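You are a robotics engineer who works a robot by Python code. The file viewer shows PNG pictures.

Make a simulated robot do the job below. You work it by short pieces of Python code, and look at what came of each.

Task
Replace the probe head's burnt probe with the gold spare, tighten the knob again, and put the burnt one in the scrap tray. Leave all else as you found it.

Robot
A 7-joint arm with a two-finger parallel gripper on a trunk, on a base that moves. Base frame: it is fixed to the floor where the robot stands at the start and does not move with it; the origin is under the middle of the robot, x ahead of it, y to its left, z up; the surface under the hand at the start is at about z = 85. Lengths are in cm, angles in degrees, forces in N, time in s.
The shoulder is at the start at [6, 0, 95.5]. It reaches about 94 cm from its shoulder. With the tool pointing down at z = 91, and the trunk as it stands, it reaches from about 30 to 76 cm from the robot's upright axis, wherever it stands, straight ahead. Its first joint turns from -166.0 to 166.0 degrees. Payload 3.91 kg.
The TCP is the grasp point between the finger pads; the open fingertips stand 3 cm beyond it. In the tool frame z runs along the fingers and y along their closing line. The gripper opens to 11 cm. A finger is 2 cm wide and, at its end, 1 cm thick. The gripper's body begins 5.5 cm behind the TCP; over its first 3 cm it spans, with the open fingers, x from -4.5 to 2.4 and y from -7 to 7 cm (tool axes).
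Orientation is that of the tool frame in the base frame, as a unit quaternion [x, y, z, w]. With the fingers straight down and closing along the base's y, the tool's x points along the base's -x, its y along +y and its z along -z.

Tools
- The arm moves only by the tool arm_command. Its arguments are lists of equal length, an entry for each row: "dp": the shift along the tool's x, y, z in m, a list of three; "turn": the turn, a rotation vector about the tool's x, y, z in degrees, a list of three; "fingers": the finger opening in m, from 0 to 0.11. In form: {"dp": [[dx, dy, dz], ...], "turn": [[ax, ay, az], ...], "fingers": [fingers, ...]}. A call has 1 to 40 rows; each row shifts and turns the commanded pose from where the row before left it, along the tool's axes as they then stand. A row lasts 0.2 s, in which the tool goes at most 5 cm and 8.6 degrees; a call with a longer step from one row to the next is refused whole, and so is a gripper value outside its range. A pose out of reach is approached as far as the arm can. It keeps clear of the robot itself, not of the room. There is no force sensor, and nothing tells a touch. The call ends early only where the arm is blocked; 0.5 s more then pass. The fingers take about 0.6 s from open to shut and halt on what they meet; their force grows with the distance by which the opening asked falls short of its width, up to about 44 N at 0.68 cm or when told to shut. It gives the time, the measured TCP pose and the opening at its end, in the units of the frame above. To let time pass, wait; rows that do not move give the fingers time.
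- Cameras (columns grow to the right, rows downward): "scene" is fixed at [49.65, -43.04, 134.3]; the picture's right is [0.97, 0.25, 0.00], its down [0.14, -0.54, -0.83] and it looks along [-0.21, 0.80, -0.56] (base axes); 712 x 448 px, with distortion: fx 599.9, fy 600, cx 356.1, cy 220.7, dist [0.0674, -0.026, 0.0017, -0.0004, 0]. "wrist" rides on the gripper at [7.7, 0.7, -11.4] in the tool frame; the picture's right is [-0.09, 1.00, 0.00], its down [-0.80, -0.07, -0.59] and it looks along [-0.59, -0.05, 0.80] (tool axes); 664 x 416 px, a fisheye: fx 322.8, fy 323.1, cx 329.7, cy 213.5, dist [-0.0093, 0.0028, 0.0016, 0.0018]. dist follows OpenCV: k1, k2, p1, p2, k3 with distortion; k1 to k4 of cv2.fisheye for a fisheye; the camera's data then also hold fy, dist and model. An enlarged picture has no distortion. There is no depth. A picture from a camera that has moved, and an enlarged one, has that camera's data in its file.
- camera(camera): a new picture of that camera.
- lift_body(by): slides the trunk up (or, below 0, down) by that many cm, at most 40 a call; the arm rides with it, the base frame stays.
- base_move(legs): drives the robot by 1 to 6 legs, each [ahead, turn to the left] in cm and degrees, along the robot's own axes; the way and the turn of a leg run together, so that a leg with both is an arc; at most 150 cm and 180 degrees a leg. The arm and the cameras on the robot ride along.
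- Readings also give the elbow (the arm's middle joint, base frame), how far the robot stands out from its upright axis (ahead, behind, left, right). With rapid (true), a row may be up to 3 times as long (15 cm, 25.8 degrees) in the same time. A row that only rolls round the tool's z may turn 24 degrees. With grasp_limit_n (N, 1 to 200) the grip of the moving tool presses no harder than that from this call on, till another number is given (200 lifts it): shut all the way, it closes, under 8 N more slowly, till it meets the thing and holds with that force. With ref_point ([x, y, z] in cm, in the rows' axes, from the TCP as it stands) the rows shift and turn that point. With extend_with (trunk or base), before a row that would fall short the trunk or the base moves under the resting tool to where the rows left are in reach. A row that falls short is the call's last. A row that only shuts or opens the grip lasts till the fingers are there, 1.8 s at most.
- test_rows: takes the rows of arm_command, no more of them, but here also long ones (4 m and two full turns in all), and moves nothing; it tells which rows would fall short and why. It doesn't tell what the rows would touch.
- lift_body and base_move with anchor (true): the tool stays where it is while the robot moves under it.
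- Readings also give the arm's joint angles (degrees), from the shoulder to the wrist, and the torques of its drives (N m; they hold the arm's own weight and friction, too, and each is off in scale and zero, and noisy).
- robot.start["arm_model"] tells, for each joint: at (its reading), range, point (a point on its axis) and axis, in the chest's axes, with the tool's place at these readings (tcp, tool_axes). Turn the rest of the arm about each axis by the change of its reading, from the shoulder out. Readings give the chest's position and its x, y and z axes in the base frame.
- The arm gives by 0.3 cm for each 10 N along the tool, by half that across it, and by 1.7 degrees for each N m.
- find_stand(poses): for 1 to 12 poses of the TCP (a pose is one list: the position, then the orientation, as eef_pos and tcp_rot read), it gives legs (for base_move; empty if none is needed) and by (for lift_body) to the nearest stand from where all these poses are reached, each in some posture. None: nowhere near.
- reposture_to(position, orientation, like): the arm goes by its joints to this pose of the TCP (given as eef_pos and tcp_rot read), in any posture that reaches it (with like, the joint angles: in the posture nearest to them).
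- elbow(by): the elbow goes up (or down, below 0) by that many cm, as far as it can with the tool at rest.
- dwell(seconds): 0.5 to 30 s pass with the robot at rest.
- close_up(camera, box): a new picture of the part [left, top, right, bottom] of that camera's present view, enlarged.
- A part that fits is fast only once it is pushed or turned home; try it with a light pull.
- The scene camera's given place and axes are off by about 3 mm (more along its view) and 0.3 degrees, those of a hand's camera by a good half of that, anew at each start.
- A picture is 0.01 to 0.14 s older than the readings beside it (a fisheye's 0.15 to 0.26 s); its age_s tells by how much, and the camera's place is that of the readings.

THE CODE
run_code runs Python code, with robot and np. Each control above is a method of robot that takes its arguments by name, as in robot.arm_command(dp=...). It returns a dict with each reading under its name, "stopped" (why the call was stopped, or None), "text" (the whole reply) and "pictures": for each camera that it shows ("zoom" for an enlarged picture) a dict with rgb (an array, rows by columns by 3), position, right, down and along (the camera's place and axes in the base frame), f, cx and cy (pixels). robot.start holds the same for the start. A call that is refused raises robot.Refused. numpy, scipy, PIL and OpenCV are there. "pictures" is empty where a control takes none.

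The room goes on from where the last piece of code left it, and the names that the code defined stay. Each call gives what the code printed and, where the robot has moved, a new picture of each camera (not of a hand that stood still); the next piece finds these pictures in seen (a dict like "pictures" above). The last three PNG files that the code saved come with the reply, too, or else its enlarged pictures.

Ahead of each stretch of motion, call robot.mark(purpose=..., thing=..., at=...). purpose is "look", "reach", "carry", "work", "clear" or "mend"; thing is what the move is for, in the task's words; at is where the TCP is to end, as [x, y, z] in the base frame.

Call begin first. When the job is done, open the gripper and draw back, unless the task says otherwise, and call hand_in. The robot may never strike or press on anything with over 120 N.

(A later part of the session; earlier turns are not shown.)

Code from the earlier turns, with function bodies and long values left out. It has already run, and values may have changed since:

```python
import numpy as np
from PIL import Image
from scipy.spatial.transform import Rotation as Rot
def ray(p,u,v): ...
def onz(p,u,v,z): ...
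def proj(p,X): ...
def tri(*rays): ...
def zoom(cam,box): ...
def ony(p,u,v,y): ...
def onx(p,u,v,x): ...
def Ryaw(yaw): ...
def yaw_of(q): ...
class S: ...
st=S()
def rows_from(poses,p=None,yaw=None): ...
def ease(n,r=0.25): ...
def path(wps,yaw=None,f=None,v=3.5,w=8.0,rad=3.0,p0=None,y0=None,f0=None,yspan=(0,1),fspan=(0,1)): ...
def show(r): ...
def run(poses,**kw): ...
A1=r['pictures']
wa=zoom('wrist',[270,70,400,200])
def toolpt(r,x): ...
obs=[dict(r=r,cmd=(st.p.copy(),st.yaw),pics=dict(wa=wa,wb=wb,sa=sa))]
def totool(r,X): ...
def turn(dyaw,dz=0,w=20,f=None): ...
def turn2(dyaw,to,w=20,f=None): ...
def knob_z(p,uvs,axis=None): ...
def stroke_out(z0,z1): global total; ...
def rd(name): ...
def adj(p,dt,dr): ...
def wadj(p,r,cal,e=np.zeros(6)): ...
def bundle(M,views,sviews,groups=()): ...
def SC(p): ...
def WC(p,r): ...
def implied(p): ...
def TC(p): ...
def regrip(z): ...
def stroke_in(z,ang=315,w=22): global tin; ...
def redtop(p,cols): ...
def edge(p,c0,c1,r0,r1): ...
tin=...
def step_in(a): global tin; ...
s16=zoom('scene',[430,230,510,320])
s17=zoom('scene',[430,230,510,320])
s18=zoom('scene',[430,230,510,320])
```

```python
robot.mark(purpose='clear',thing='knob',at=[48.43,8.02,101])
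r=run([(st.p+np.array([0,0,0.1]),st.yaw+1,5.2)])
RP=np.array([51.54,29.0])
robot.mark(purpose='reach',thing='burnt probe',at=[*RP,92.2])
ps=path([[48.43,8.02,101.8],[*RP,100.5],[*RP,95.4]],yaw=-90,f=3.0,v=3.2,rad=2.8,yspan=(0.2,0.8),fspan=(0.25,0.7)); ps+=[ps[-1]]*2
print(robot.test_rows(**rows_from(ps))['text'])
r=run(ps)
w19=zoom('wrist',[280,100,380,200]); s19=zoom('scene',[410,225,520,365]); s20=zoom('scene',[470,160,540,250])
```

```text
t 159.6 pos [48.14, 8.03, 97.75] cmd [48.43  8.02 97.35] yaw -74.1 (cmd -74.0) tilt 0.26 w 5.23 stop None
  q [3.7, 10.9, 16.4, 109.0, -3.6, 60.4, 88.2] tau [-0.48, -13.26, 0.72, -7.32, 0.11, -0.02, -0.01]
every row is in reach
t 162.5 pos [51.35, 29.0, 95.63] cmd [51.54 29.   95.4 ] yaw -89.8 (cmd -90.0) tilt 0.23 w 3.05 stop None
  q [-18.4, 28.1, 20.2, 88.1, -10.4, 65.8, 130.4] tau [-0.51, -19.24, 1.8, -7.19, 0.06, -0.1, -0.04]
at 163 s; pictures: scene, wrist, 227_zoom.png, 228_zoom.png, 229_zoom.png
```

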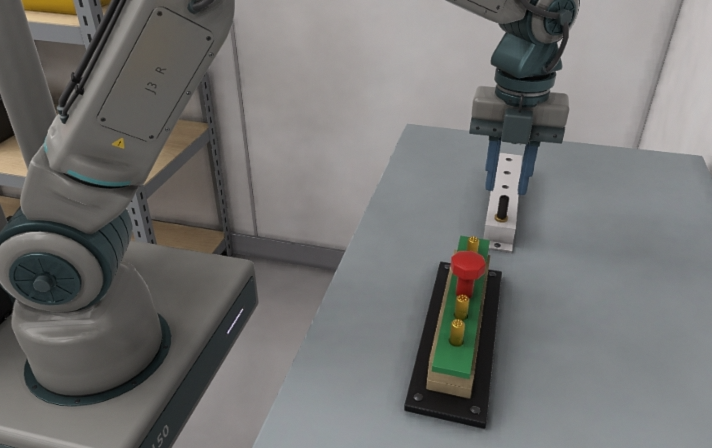

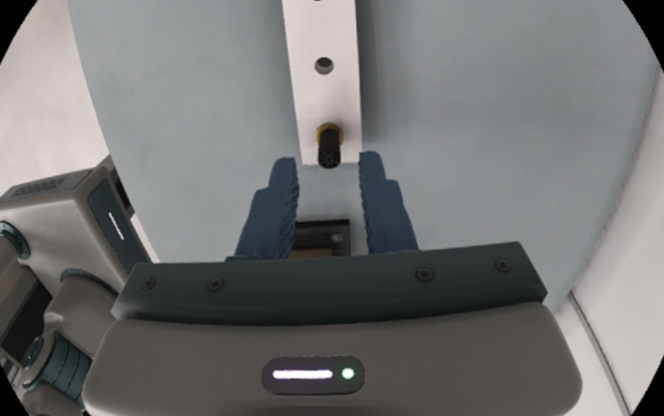

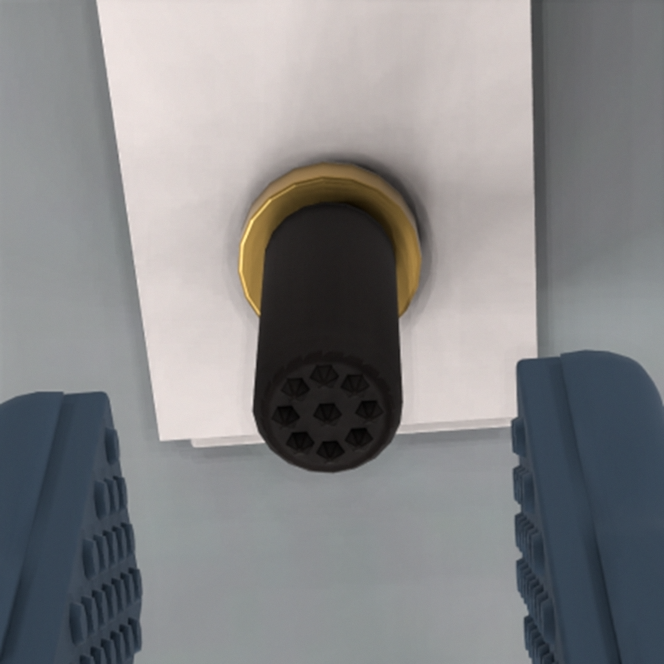

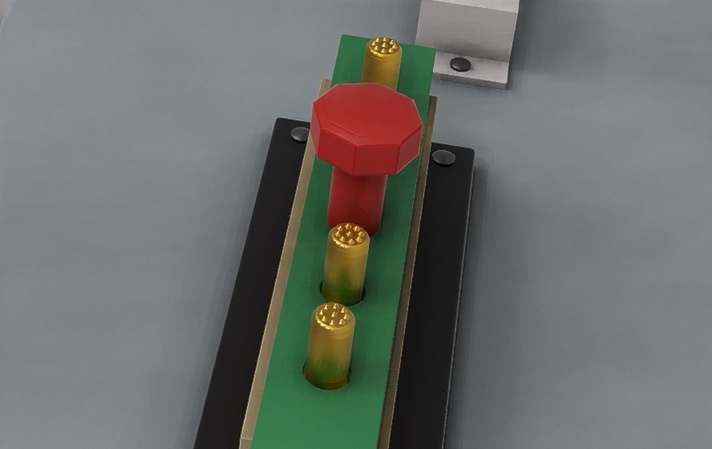

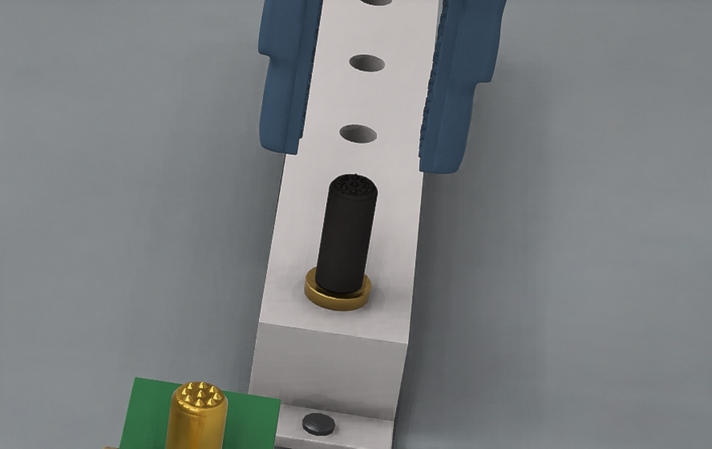

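```python
print('probe in tool',onz(TC(w19),327,413,4.05),onz(TC(w19),330,262,7.25))
pa=A1['wrist']; pb=robot.start['pictures']['wrist']
Image.fromarray(pa['rgb'][190:310,524:664]).resize((840,720),Image.BICUBIC).save('tray_a.png')
Image.fromarray(pb['rgb'][185:305,0:140]).resize((840,720),Image.BICUBIC).save('tray_b.png')
```

```text
probe in tool [0.07  0.049 4.05 ] [0.06  0.065 7.25 ]
Traceback (most recent call last):
  File "code71", line 3, in <module>
    pa=A1['wrist']; pb=robot.start['pictures']['wrist']
       ~~^^^^^^^^^
KeyError: 'wrist'
at 163 s; pictures: none, as the robot has not moved
```

```python
import os
fs=sorted(os.listdir('.')); print(fs[:30]); print([f for f in fs if 'wrist' in f])
```

```text
['.link', '.mark', '.new', '.shown', 'now.json', 'pics', 'printed.txt']
[]
at 163 s; pictures: none, as the robot has not moved
```

```python
fs=sorted(f for f in os.listdir('pics') if 'wrist' in f); print(fs[:8])
pb=robot.start['pictures']['wrist']
pa=dict(pb); 
for k in('position','right','down','along'): pa[k]=wa[k]
fa=[f for f in fs if f.startswith('022')][0]
pa['rgb']=np.array(Image.open('pics/'+fa).convert('RGB'))
Image.fromarray(pa['rgb'][190:310,524:664]).resize((840,720),Image.BICUBIC).save('tray_a.png')
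Image.fromarray(pb['rgb'][185:305,0:140]).resize((840,720),Image.BICUBIC).save('tray_b.png')
```

```text
['000_wrist.json', '000_wrist.png', '001_wrist.json', '001_wrist.png', '020_wrist.json', '020_wrist.png', '022_wrist.json', '022_wrist.png']
Traceback (most recent call last):
  File "code73", line 7, in <module>
    pa['rgb']=np.array(Image.open('pics/'+fa).convert('RGB'))
                       ~~~~~~~~~~^^^^^^^^^^^^
PIL.UnidentifiedImageError: cannot identify image file 'pics/022_wrist.json'
at 163 s; pictures: none, as the robot has not moved
```

```python
pa['rgb']=np.array(Image.open('pics/022_wrist.png').convert('RGB'))
Image.fromarray(pa['rgb'][190:310,524:664]).resize((840,720),Image.BICUBIC).save('tray_a.png')
Image.fromarray(pb['rgb'][185:305,0:140]).resize((840,720),Image.BICUBIC).save('tray_b.png')
```

```text
at 163 s; pictures: tray_a.png, tray_b.png
```

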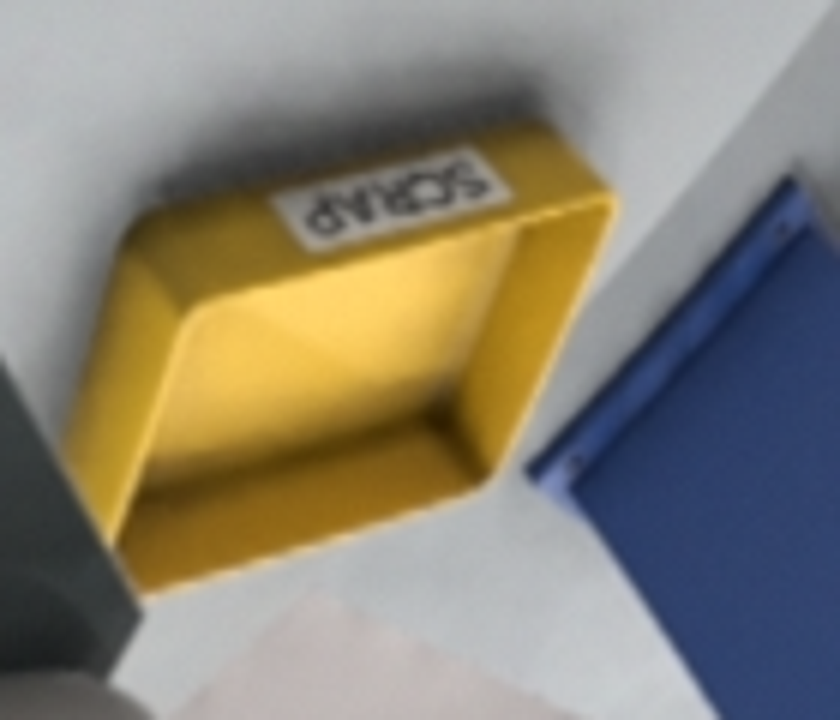

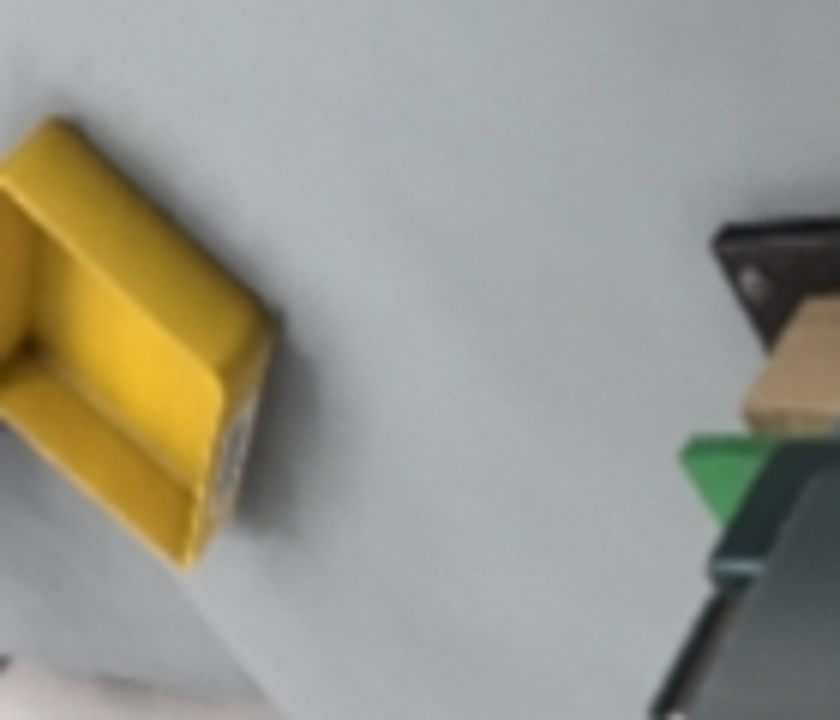

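```python
ca=lambda u,v:(524+u/6-0.42,190+v/6-0.42); cb=lambda u,v:(u/6-0.42,185+v/6-0.42)
qa=WC(pa,obs[0]['r']); qb=WC(pb,robot.start)
c1,e1=tri(ray(qa,*ca(188,310)),ray(qb,*cb(222,385))); c2,e2=tri(ray(qa,*ca(615,197)),ray(qb,*cb(188,567)))
print(c1,e1,c2,e2)
zr=(c1[2]+c2[2])/2
print('far',onz(qa,*ca(490,485),zr),onz(qb,*cb(-2,178),zr),onz(qb,*cb(-8,412),zr))
print('base',onz(qa,*ca(130,228),84.95),onz(qa,*ca(545,122),84.95),onz(qb,*cb(275,320),84.95),onz(qb,*cb(57,117),84.95))
print('blue',onz(qa,*ca(530,475),85),onz(qa,*ca(793,177),85))
```

```text
[ 46.095 -25.345  88.233] [0.07642767400656135, 0.07642767400658629] [ 54.71  -37.129  88.084] [0.012458173926274213, 0.012458173926275323]
far [ 46.4   -43.368  88.159] [ 37.974 -31.706  88.159] [ 47.334 -43.949  88.159]
base [ 45.992 -25.737  84.95 ] [ 54.671 -37.066  84.95 ] [ 46.331 -25.909  84.95 ] [ 37.99  -31.945  84.95 ]
blue [ 46.342 -51.781  85.   ] [ 59.343 -51.708  85.   ]
at 163 s; pictures: none, as the robot has not moved
```

```python
RP2=np.array([51.59,29.05])
ps=path([[*RP2,92.15]],f=2.4,v=1.4)
p_=ps[-1][0]
r=run(ps+[(p_,st.yaw,1.6),(p_,st.yaw,0.),(p_,st.yaw,0.)])
assert 1.0<r['gripper_width']<1.4
from scipy.spatial.transform import Slerp
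st.R=Ryaw(st.yaw)
def rows3(poses):
    p=st.p.copy();R_=st.R;dp=[];tn=[];fi=[]
    for q_,Q,f in poses:
        dp.append((R_.inv().apply(np.array(q_)-p)/100).tolist()); tn.append(np.degrees((R_.inv()*Q).as_rotvec()).tolist()); fi.append(f/100); p=np.array(q_,float);R_=Q
    return dict(dp=dp,turn=tn,fingers=fi)
def run3(poses):
    r=robot.arm_command(**rows3(poses)); st.p=np.array(poses[-1][0],float);st.R=poses[-1][1];st.f=poses[-1][2]; show(r); return r
TCN=np.array([46.4,-34.4]); u=np.array([np.cos(np.radians(-54)),np.sin(np.radians(-54)),0])
Rt=Ryaw(-54)*Rot.from_euler('y',-40,degrees=True); zd=Rt.apply([0,0,1]); print(zd)
tip=np.array([*TCN,85.7])+2.6*u; TT=tip-6.33*zd+np.array([0.15,0,-0.1]); print(TT)
robot.mark(purpose='carry',thing='burnt probe',at=[float(x) for x in TT])
pp=path([[*RP2,96.0],[51.0,20,104.5],[47,-15,104.5],[*TT[:2],99.5],[*TT[:2],95.0]],v=4.2,rad=4.0)
sl_=Slerp([0,1],Rot.concatenate([st.R,Rt]))
ys=np.array([x[0][1] for x in pp]); fr=np.clip((15-ys)/(15-TT[1]-0.3),0,1); fr=fr*fr*(3-2*fr)
# straight out of the hole first
ps3=[(np.array([*RP2,z]),st.R,0.) for z in (92.6,93.4,94.6)]
p0=st.p.copy(); pp=path([[*RP2,99.0],[51.0,20,104.5],[47,-15,104.5],[*TT[:2],100.5],[*TT[:2],95.0]],v=4.2,rad=4.0,p0=[*RP2,94.6])
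pp=pp[1:]
ys=np.array([x[0][1] for x in pp]); fr=np.clip((15-ys)/(15-TT[1]-0.3),0,1); fr=fr*fr*(3-2*fr)
ps3+=[(x[0],sl_(f_),0.) for x,f_ in zip(pp,fr)]; ps3.append(ps3[-1])
rw=rows3(ps3); print(len(ps3),np.linalg.norm(rw['dp'],axis=1).max(),np.linalg.norm(rw['turn'],axis=1).max())
t=robot.test_rows(**rw)['text']; print(t)
if 'every row is in reach' in t:
    r=run3(ps3); w21=zoom('wrist',[180,20,480,280])
```

```text
t 164.2 pos [51.43, 29.09, 92.46] cmd [51.59 29.05 92.15] yaw -89.8 (cmd -90.0) tilt 0.26 w 1.18 stop None
  q [-18.9, 30.0, 19.3, 90.7, -11.0, 61.4, 131.2] tau [-0.47, -19.7, 1.82, -6.59, 0.07, -0.01, -0.06]
[ 0.378 -0.52  -0.766]
[ 45.687 -33.212  90.449]
25 0.041677560848244234 6.88617502389822
every row is in reach
t 169.5 pos [45.6, -33.1, 95.19] cmd [ 45.687 -33.212  95.   ] yaw -53.9 (cmd -90.0) tilt 39.90 w 1.18 stop None
  q [23.5, 11.1, -12.9, 122.2, -47.6, 12.9, 62.2] tau [-0.02, -14.52, -0.2, -7.12, -0.03, -0.3, -0.11]
at 169 s; pictures: scene, wrist, 234_zoom.png
```

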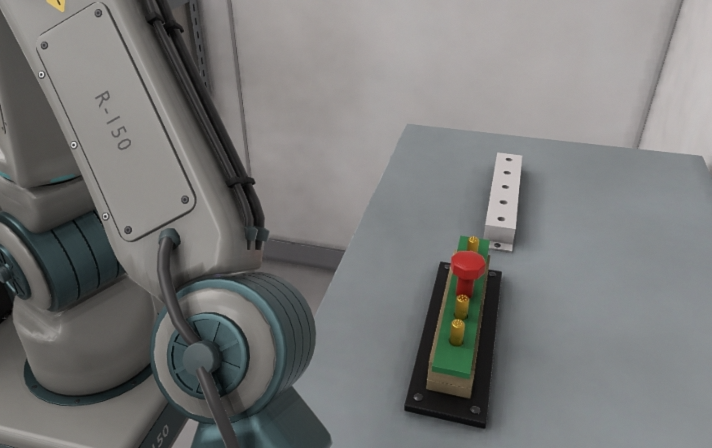

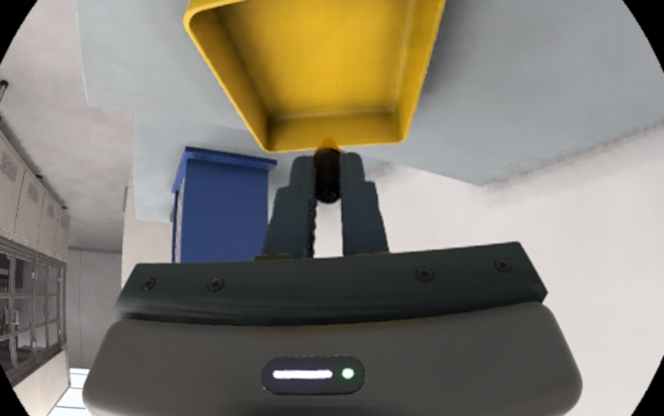

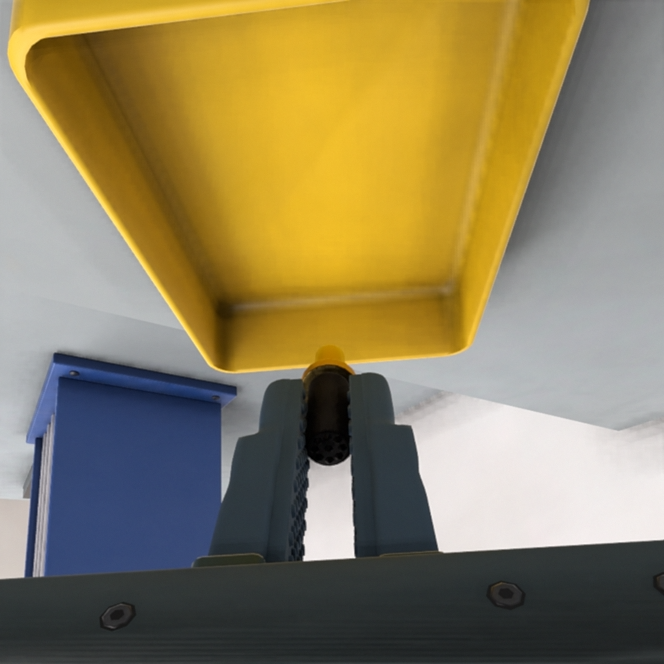

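```python
q=WC(w21,r); a=onz(q,213,373,88.16); b=onz(q,472,350,88.16); print(a,b,onz(q,5,42,88.16))
if np.linalg.norm(a[:2]-[46.8,-43.6])<1.5 and np.linalg.norm(b[:2]-[54.7,-37.1])<1.5:
    r=run3([(np.array([*TT[:2],z]),Rt,0.) for z in (94.2,92.8,91.6,90.9,90.5,90.45)])
    robot.mark(purpose='clear',thing='burnt probe',at=[float(TT[0]-2),float(TT[1]+3),102])
    r=run3([(st.p.copy(),Rt,3.0),(st.p.copy(),Rt,3.0)])
    w22=zoom('wrist',[180,20,480,280])
```

```text
[ 46.613 -43.657  88.16 ] [ 55.417 -36.896  88.16 ] [ 38.092 -31.767  88.16 ]
t 170.9 pos [45.55, -33.15, 90.74] cmd [ 45.687 -33.212  90.45 ] yaw -53.9 (cmd -90.0) tilt 39.80 w 1.18 stop None
  q [7.4, 18.0, -31.8, 125.0, -63.0, 3.3, 81.2] tau [-0.31, -13.52, -1.32, -5.99, -0.05, -0.13, -0.03]
t 171.6 pos [45.56, -33.15, 90.73] cmd [ 45.687 -33.212  90.45 ] yaw -53.9 (cmd -90.0) tilt 39.80 w 3.04 stop None
  q [7.3, 18.0, -31.9, 125.0, -63.0, 3.3, 81.2] tau [-0.04, -14.27, -1.3, -6.04, 0.01, -0.11, -0.09]
at 172 s; pictures: scene, wrist, 238_zoom.png
```

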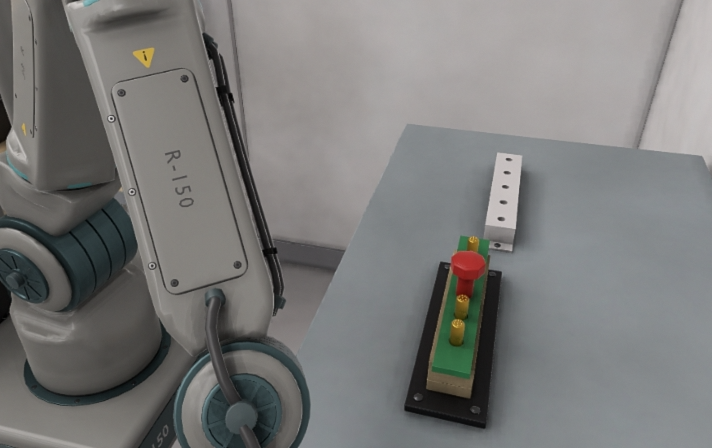

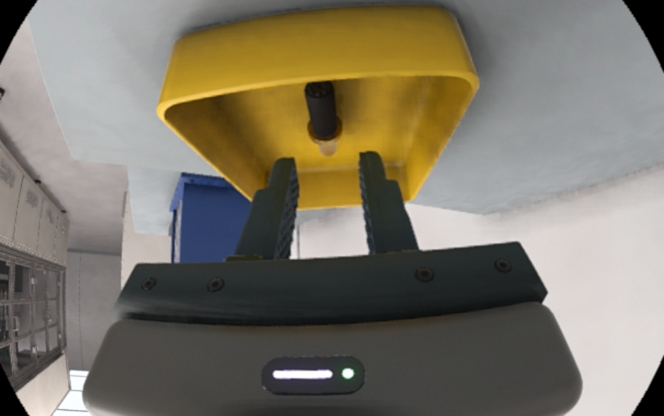

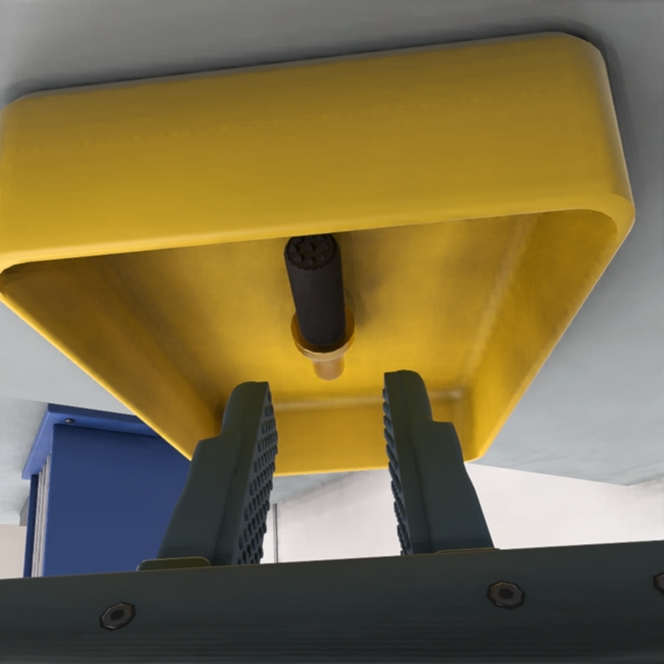

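```python
END=np.array([43.5,-30.0,104.0]); robot.mark(purpose='clear',thing='burnt probe',at=END.tolist())
Re=Ryaw(-54)*Rot.from_euler('y',-10,degrees=True); sl_=Slerp([0,1],Rot.concatenate([Rt,Re]))
pp=path([[TT[0]-0.3,TT[1]+0.4,95],END],v=2.6,rad=2)
ps3=[]
for x in pp:
    f_=float(np.clip((x[0][2]-92.5)/(104-92.5),0,1)); ps3.append((x[0],sl_(f_),3+8*f_))
ps3.append(ps3[-1])
t=robot.test_rows(**rows3(ps3))['text']; print(t)
r=run3(ps3)
w23=zoom('wrist',[200,0,460,240]); s23=zoom('scene',[400,220,530,420]); s24=zoom('scene',[430,230,510,320]); print('%.2f'%edge(s24,352,360,312,352))
```

```text
every row is in reach
t 173.6 pos [43.28, -29.89, 104.25] cmd [ 43.5 -30.  104. ] yaw -53.7 (cmd -90.0) tilt 9.90 w 10.98 stop None
  q [46.4, 9.7, 10.1, 99.5, -5.3, 61.5, 19.3] tau [-0.53, -13.85, 0.23, -7.75, -0.05, -0.22, -0.01]
340.67
at 174 s; pictures: scene, wrist, 242_zoom.png, 243_zoom.png, 244_zoom.png
```

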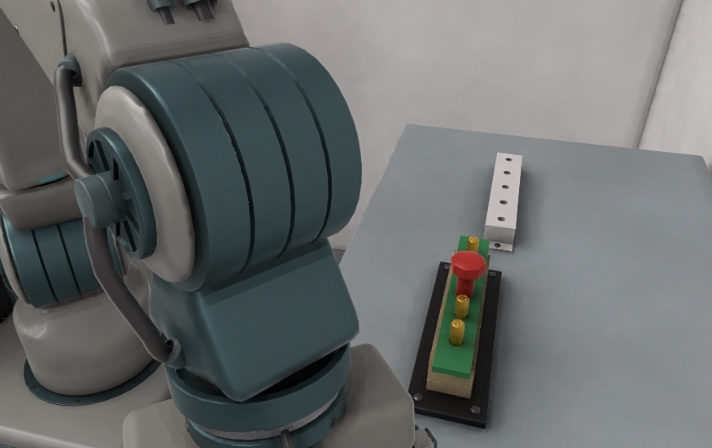

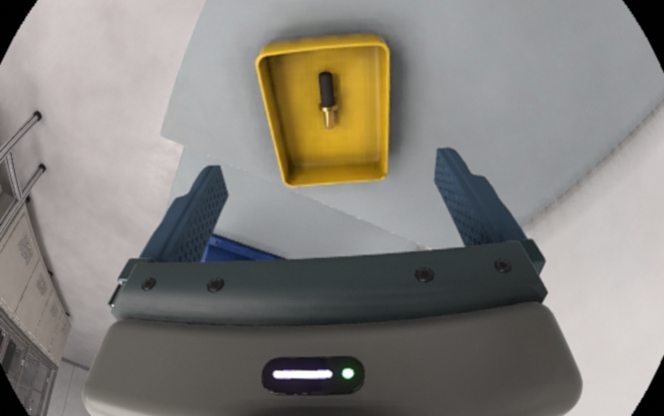

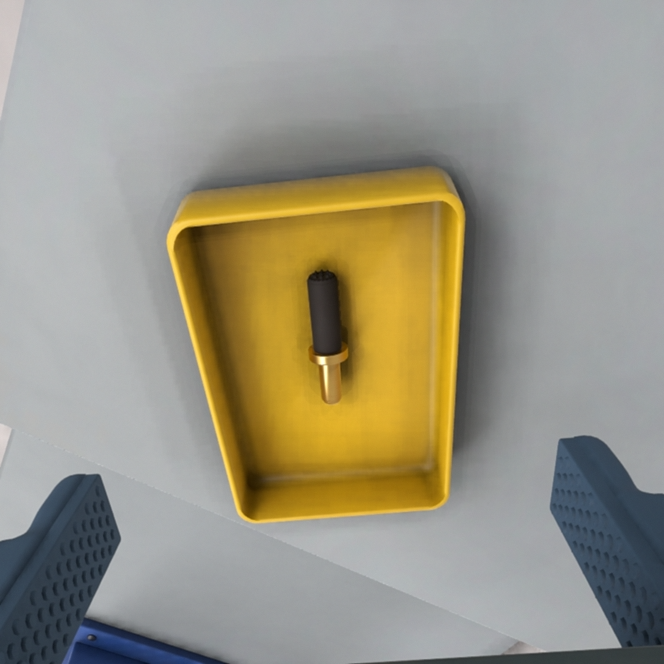

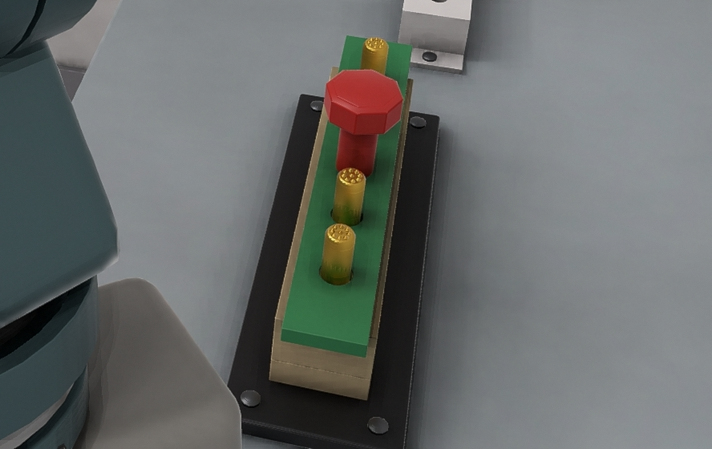

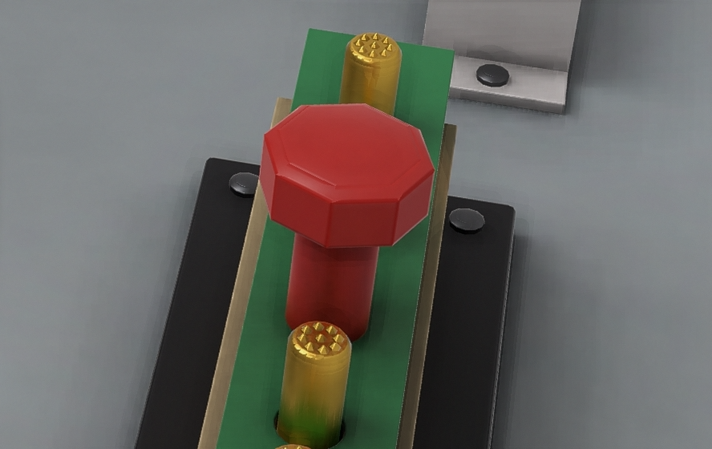

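Request:
hand_in()

```text
Handed in.
```

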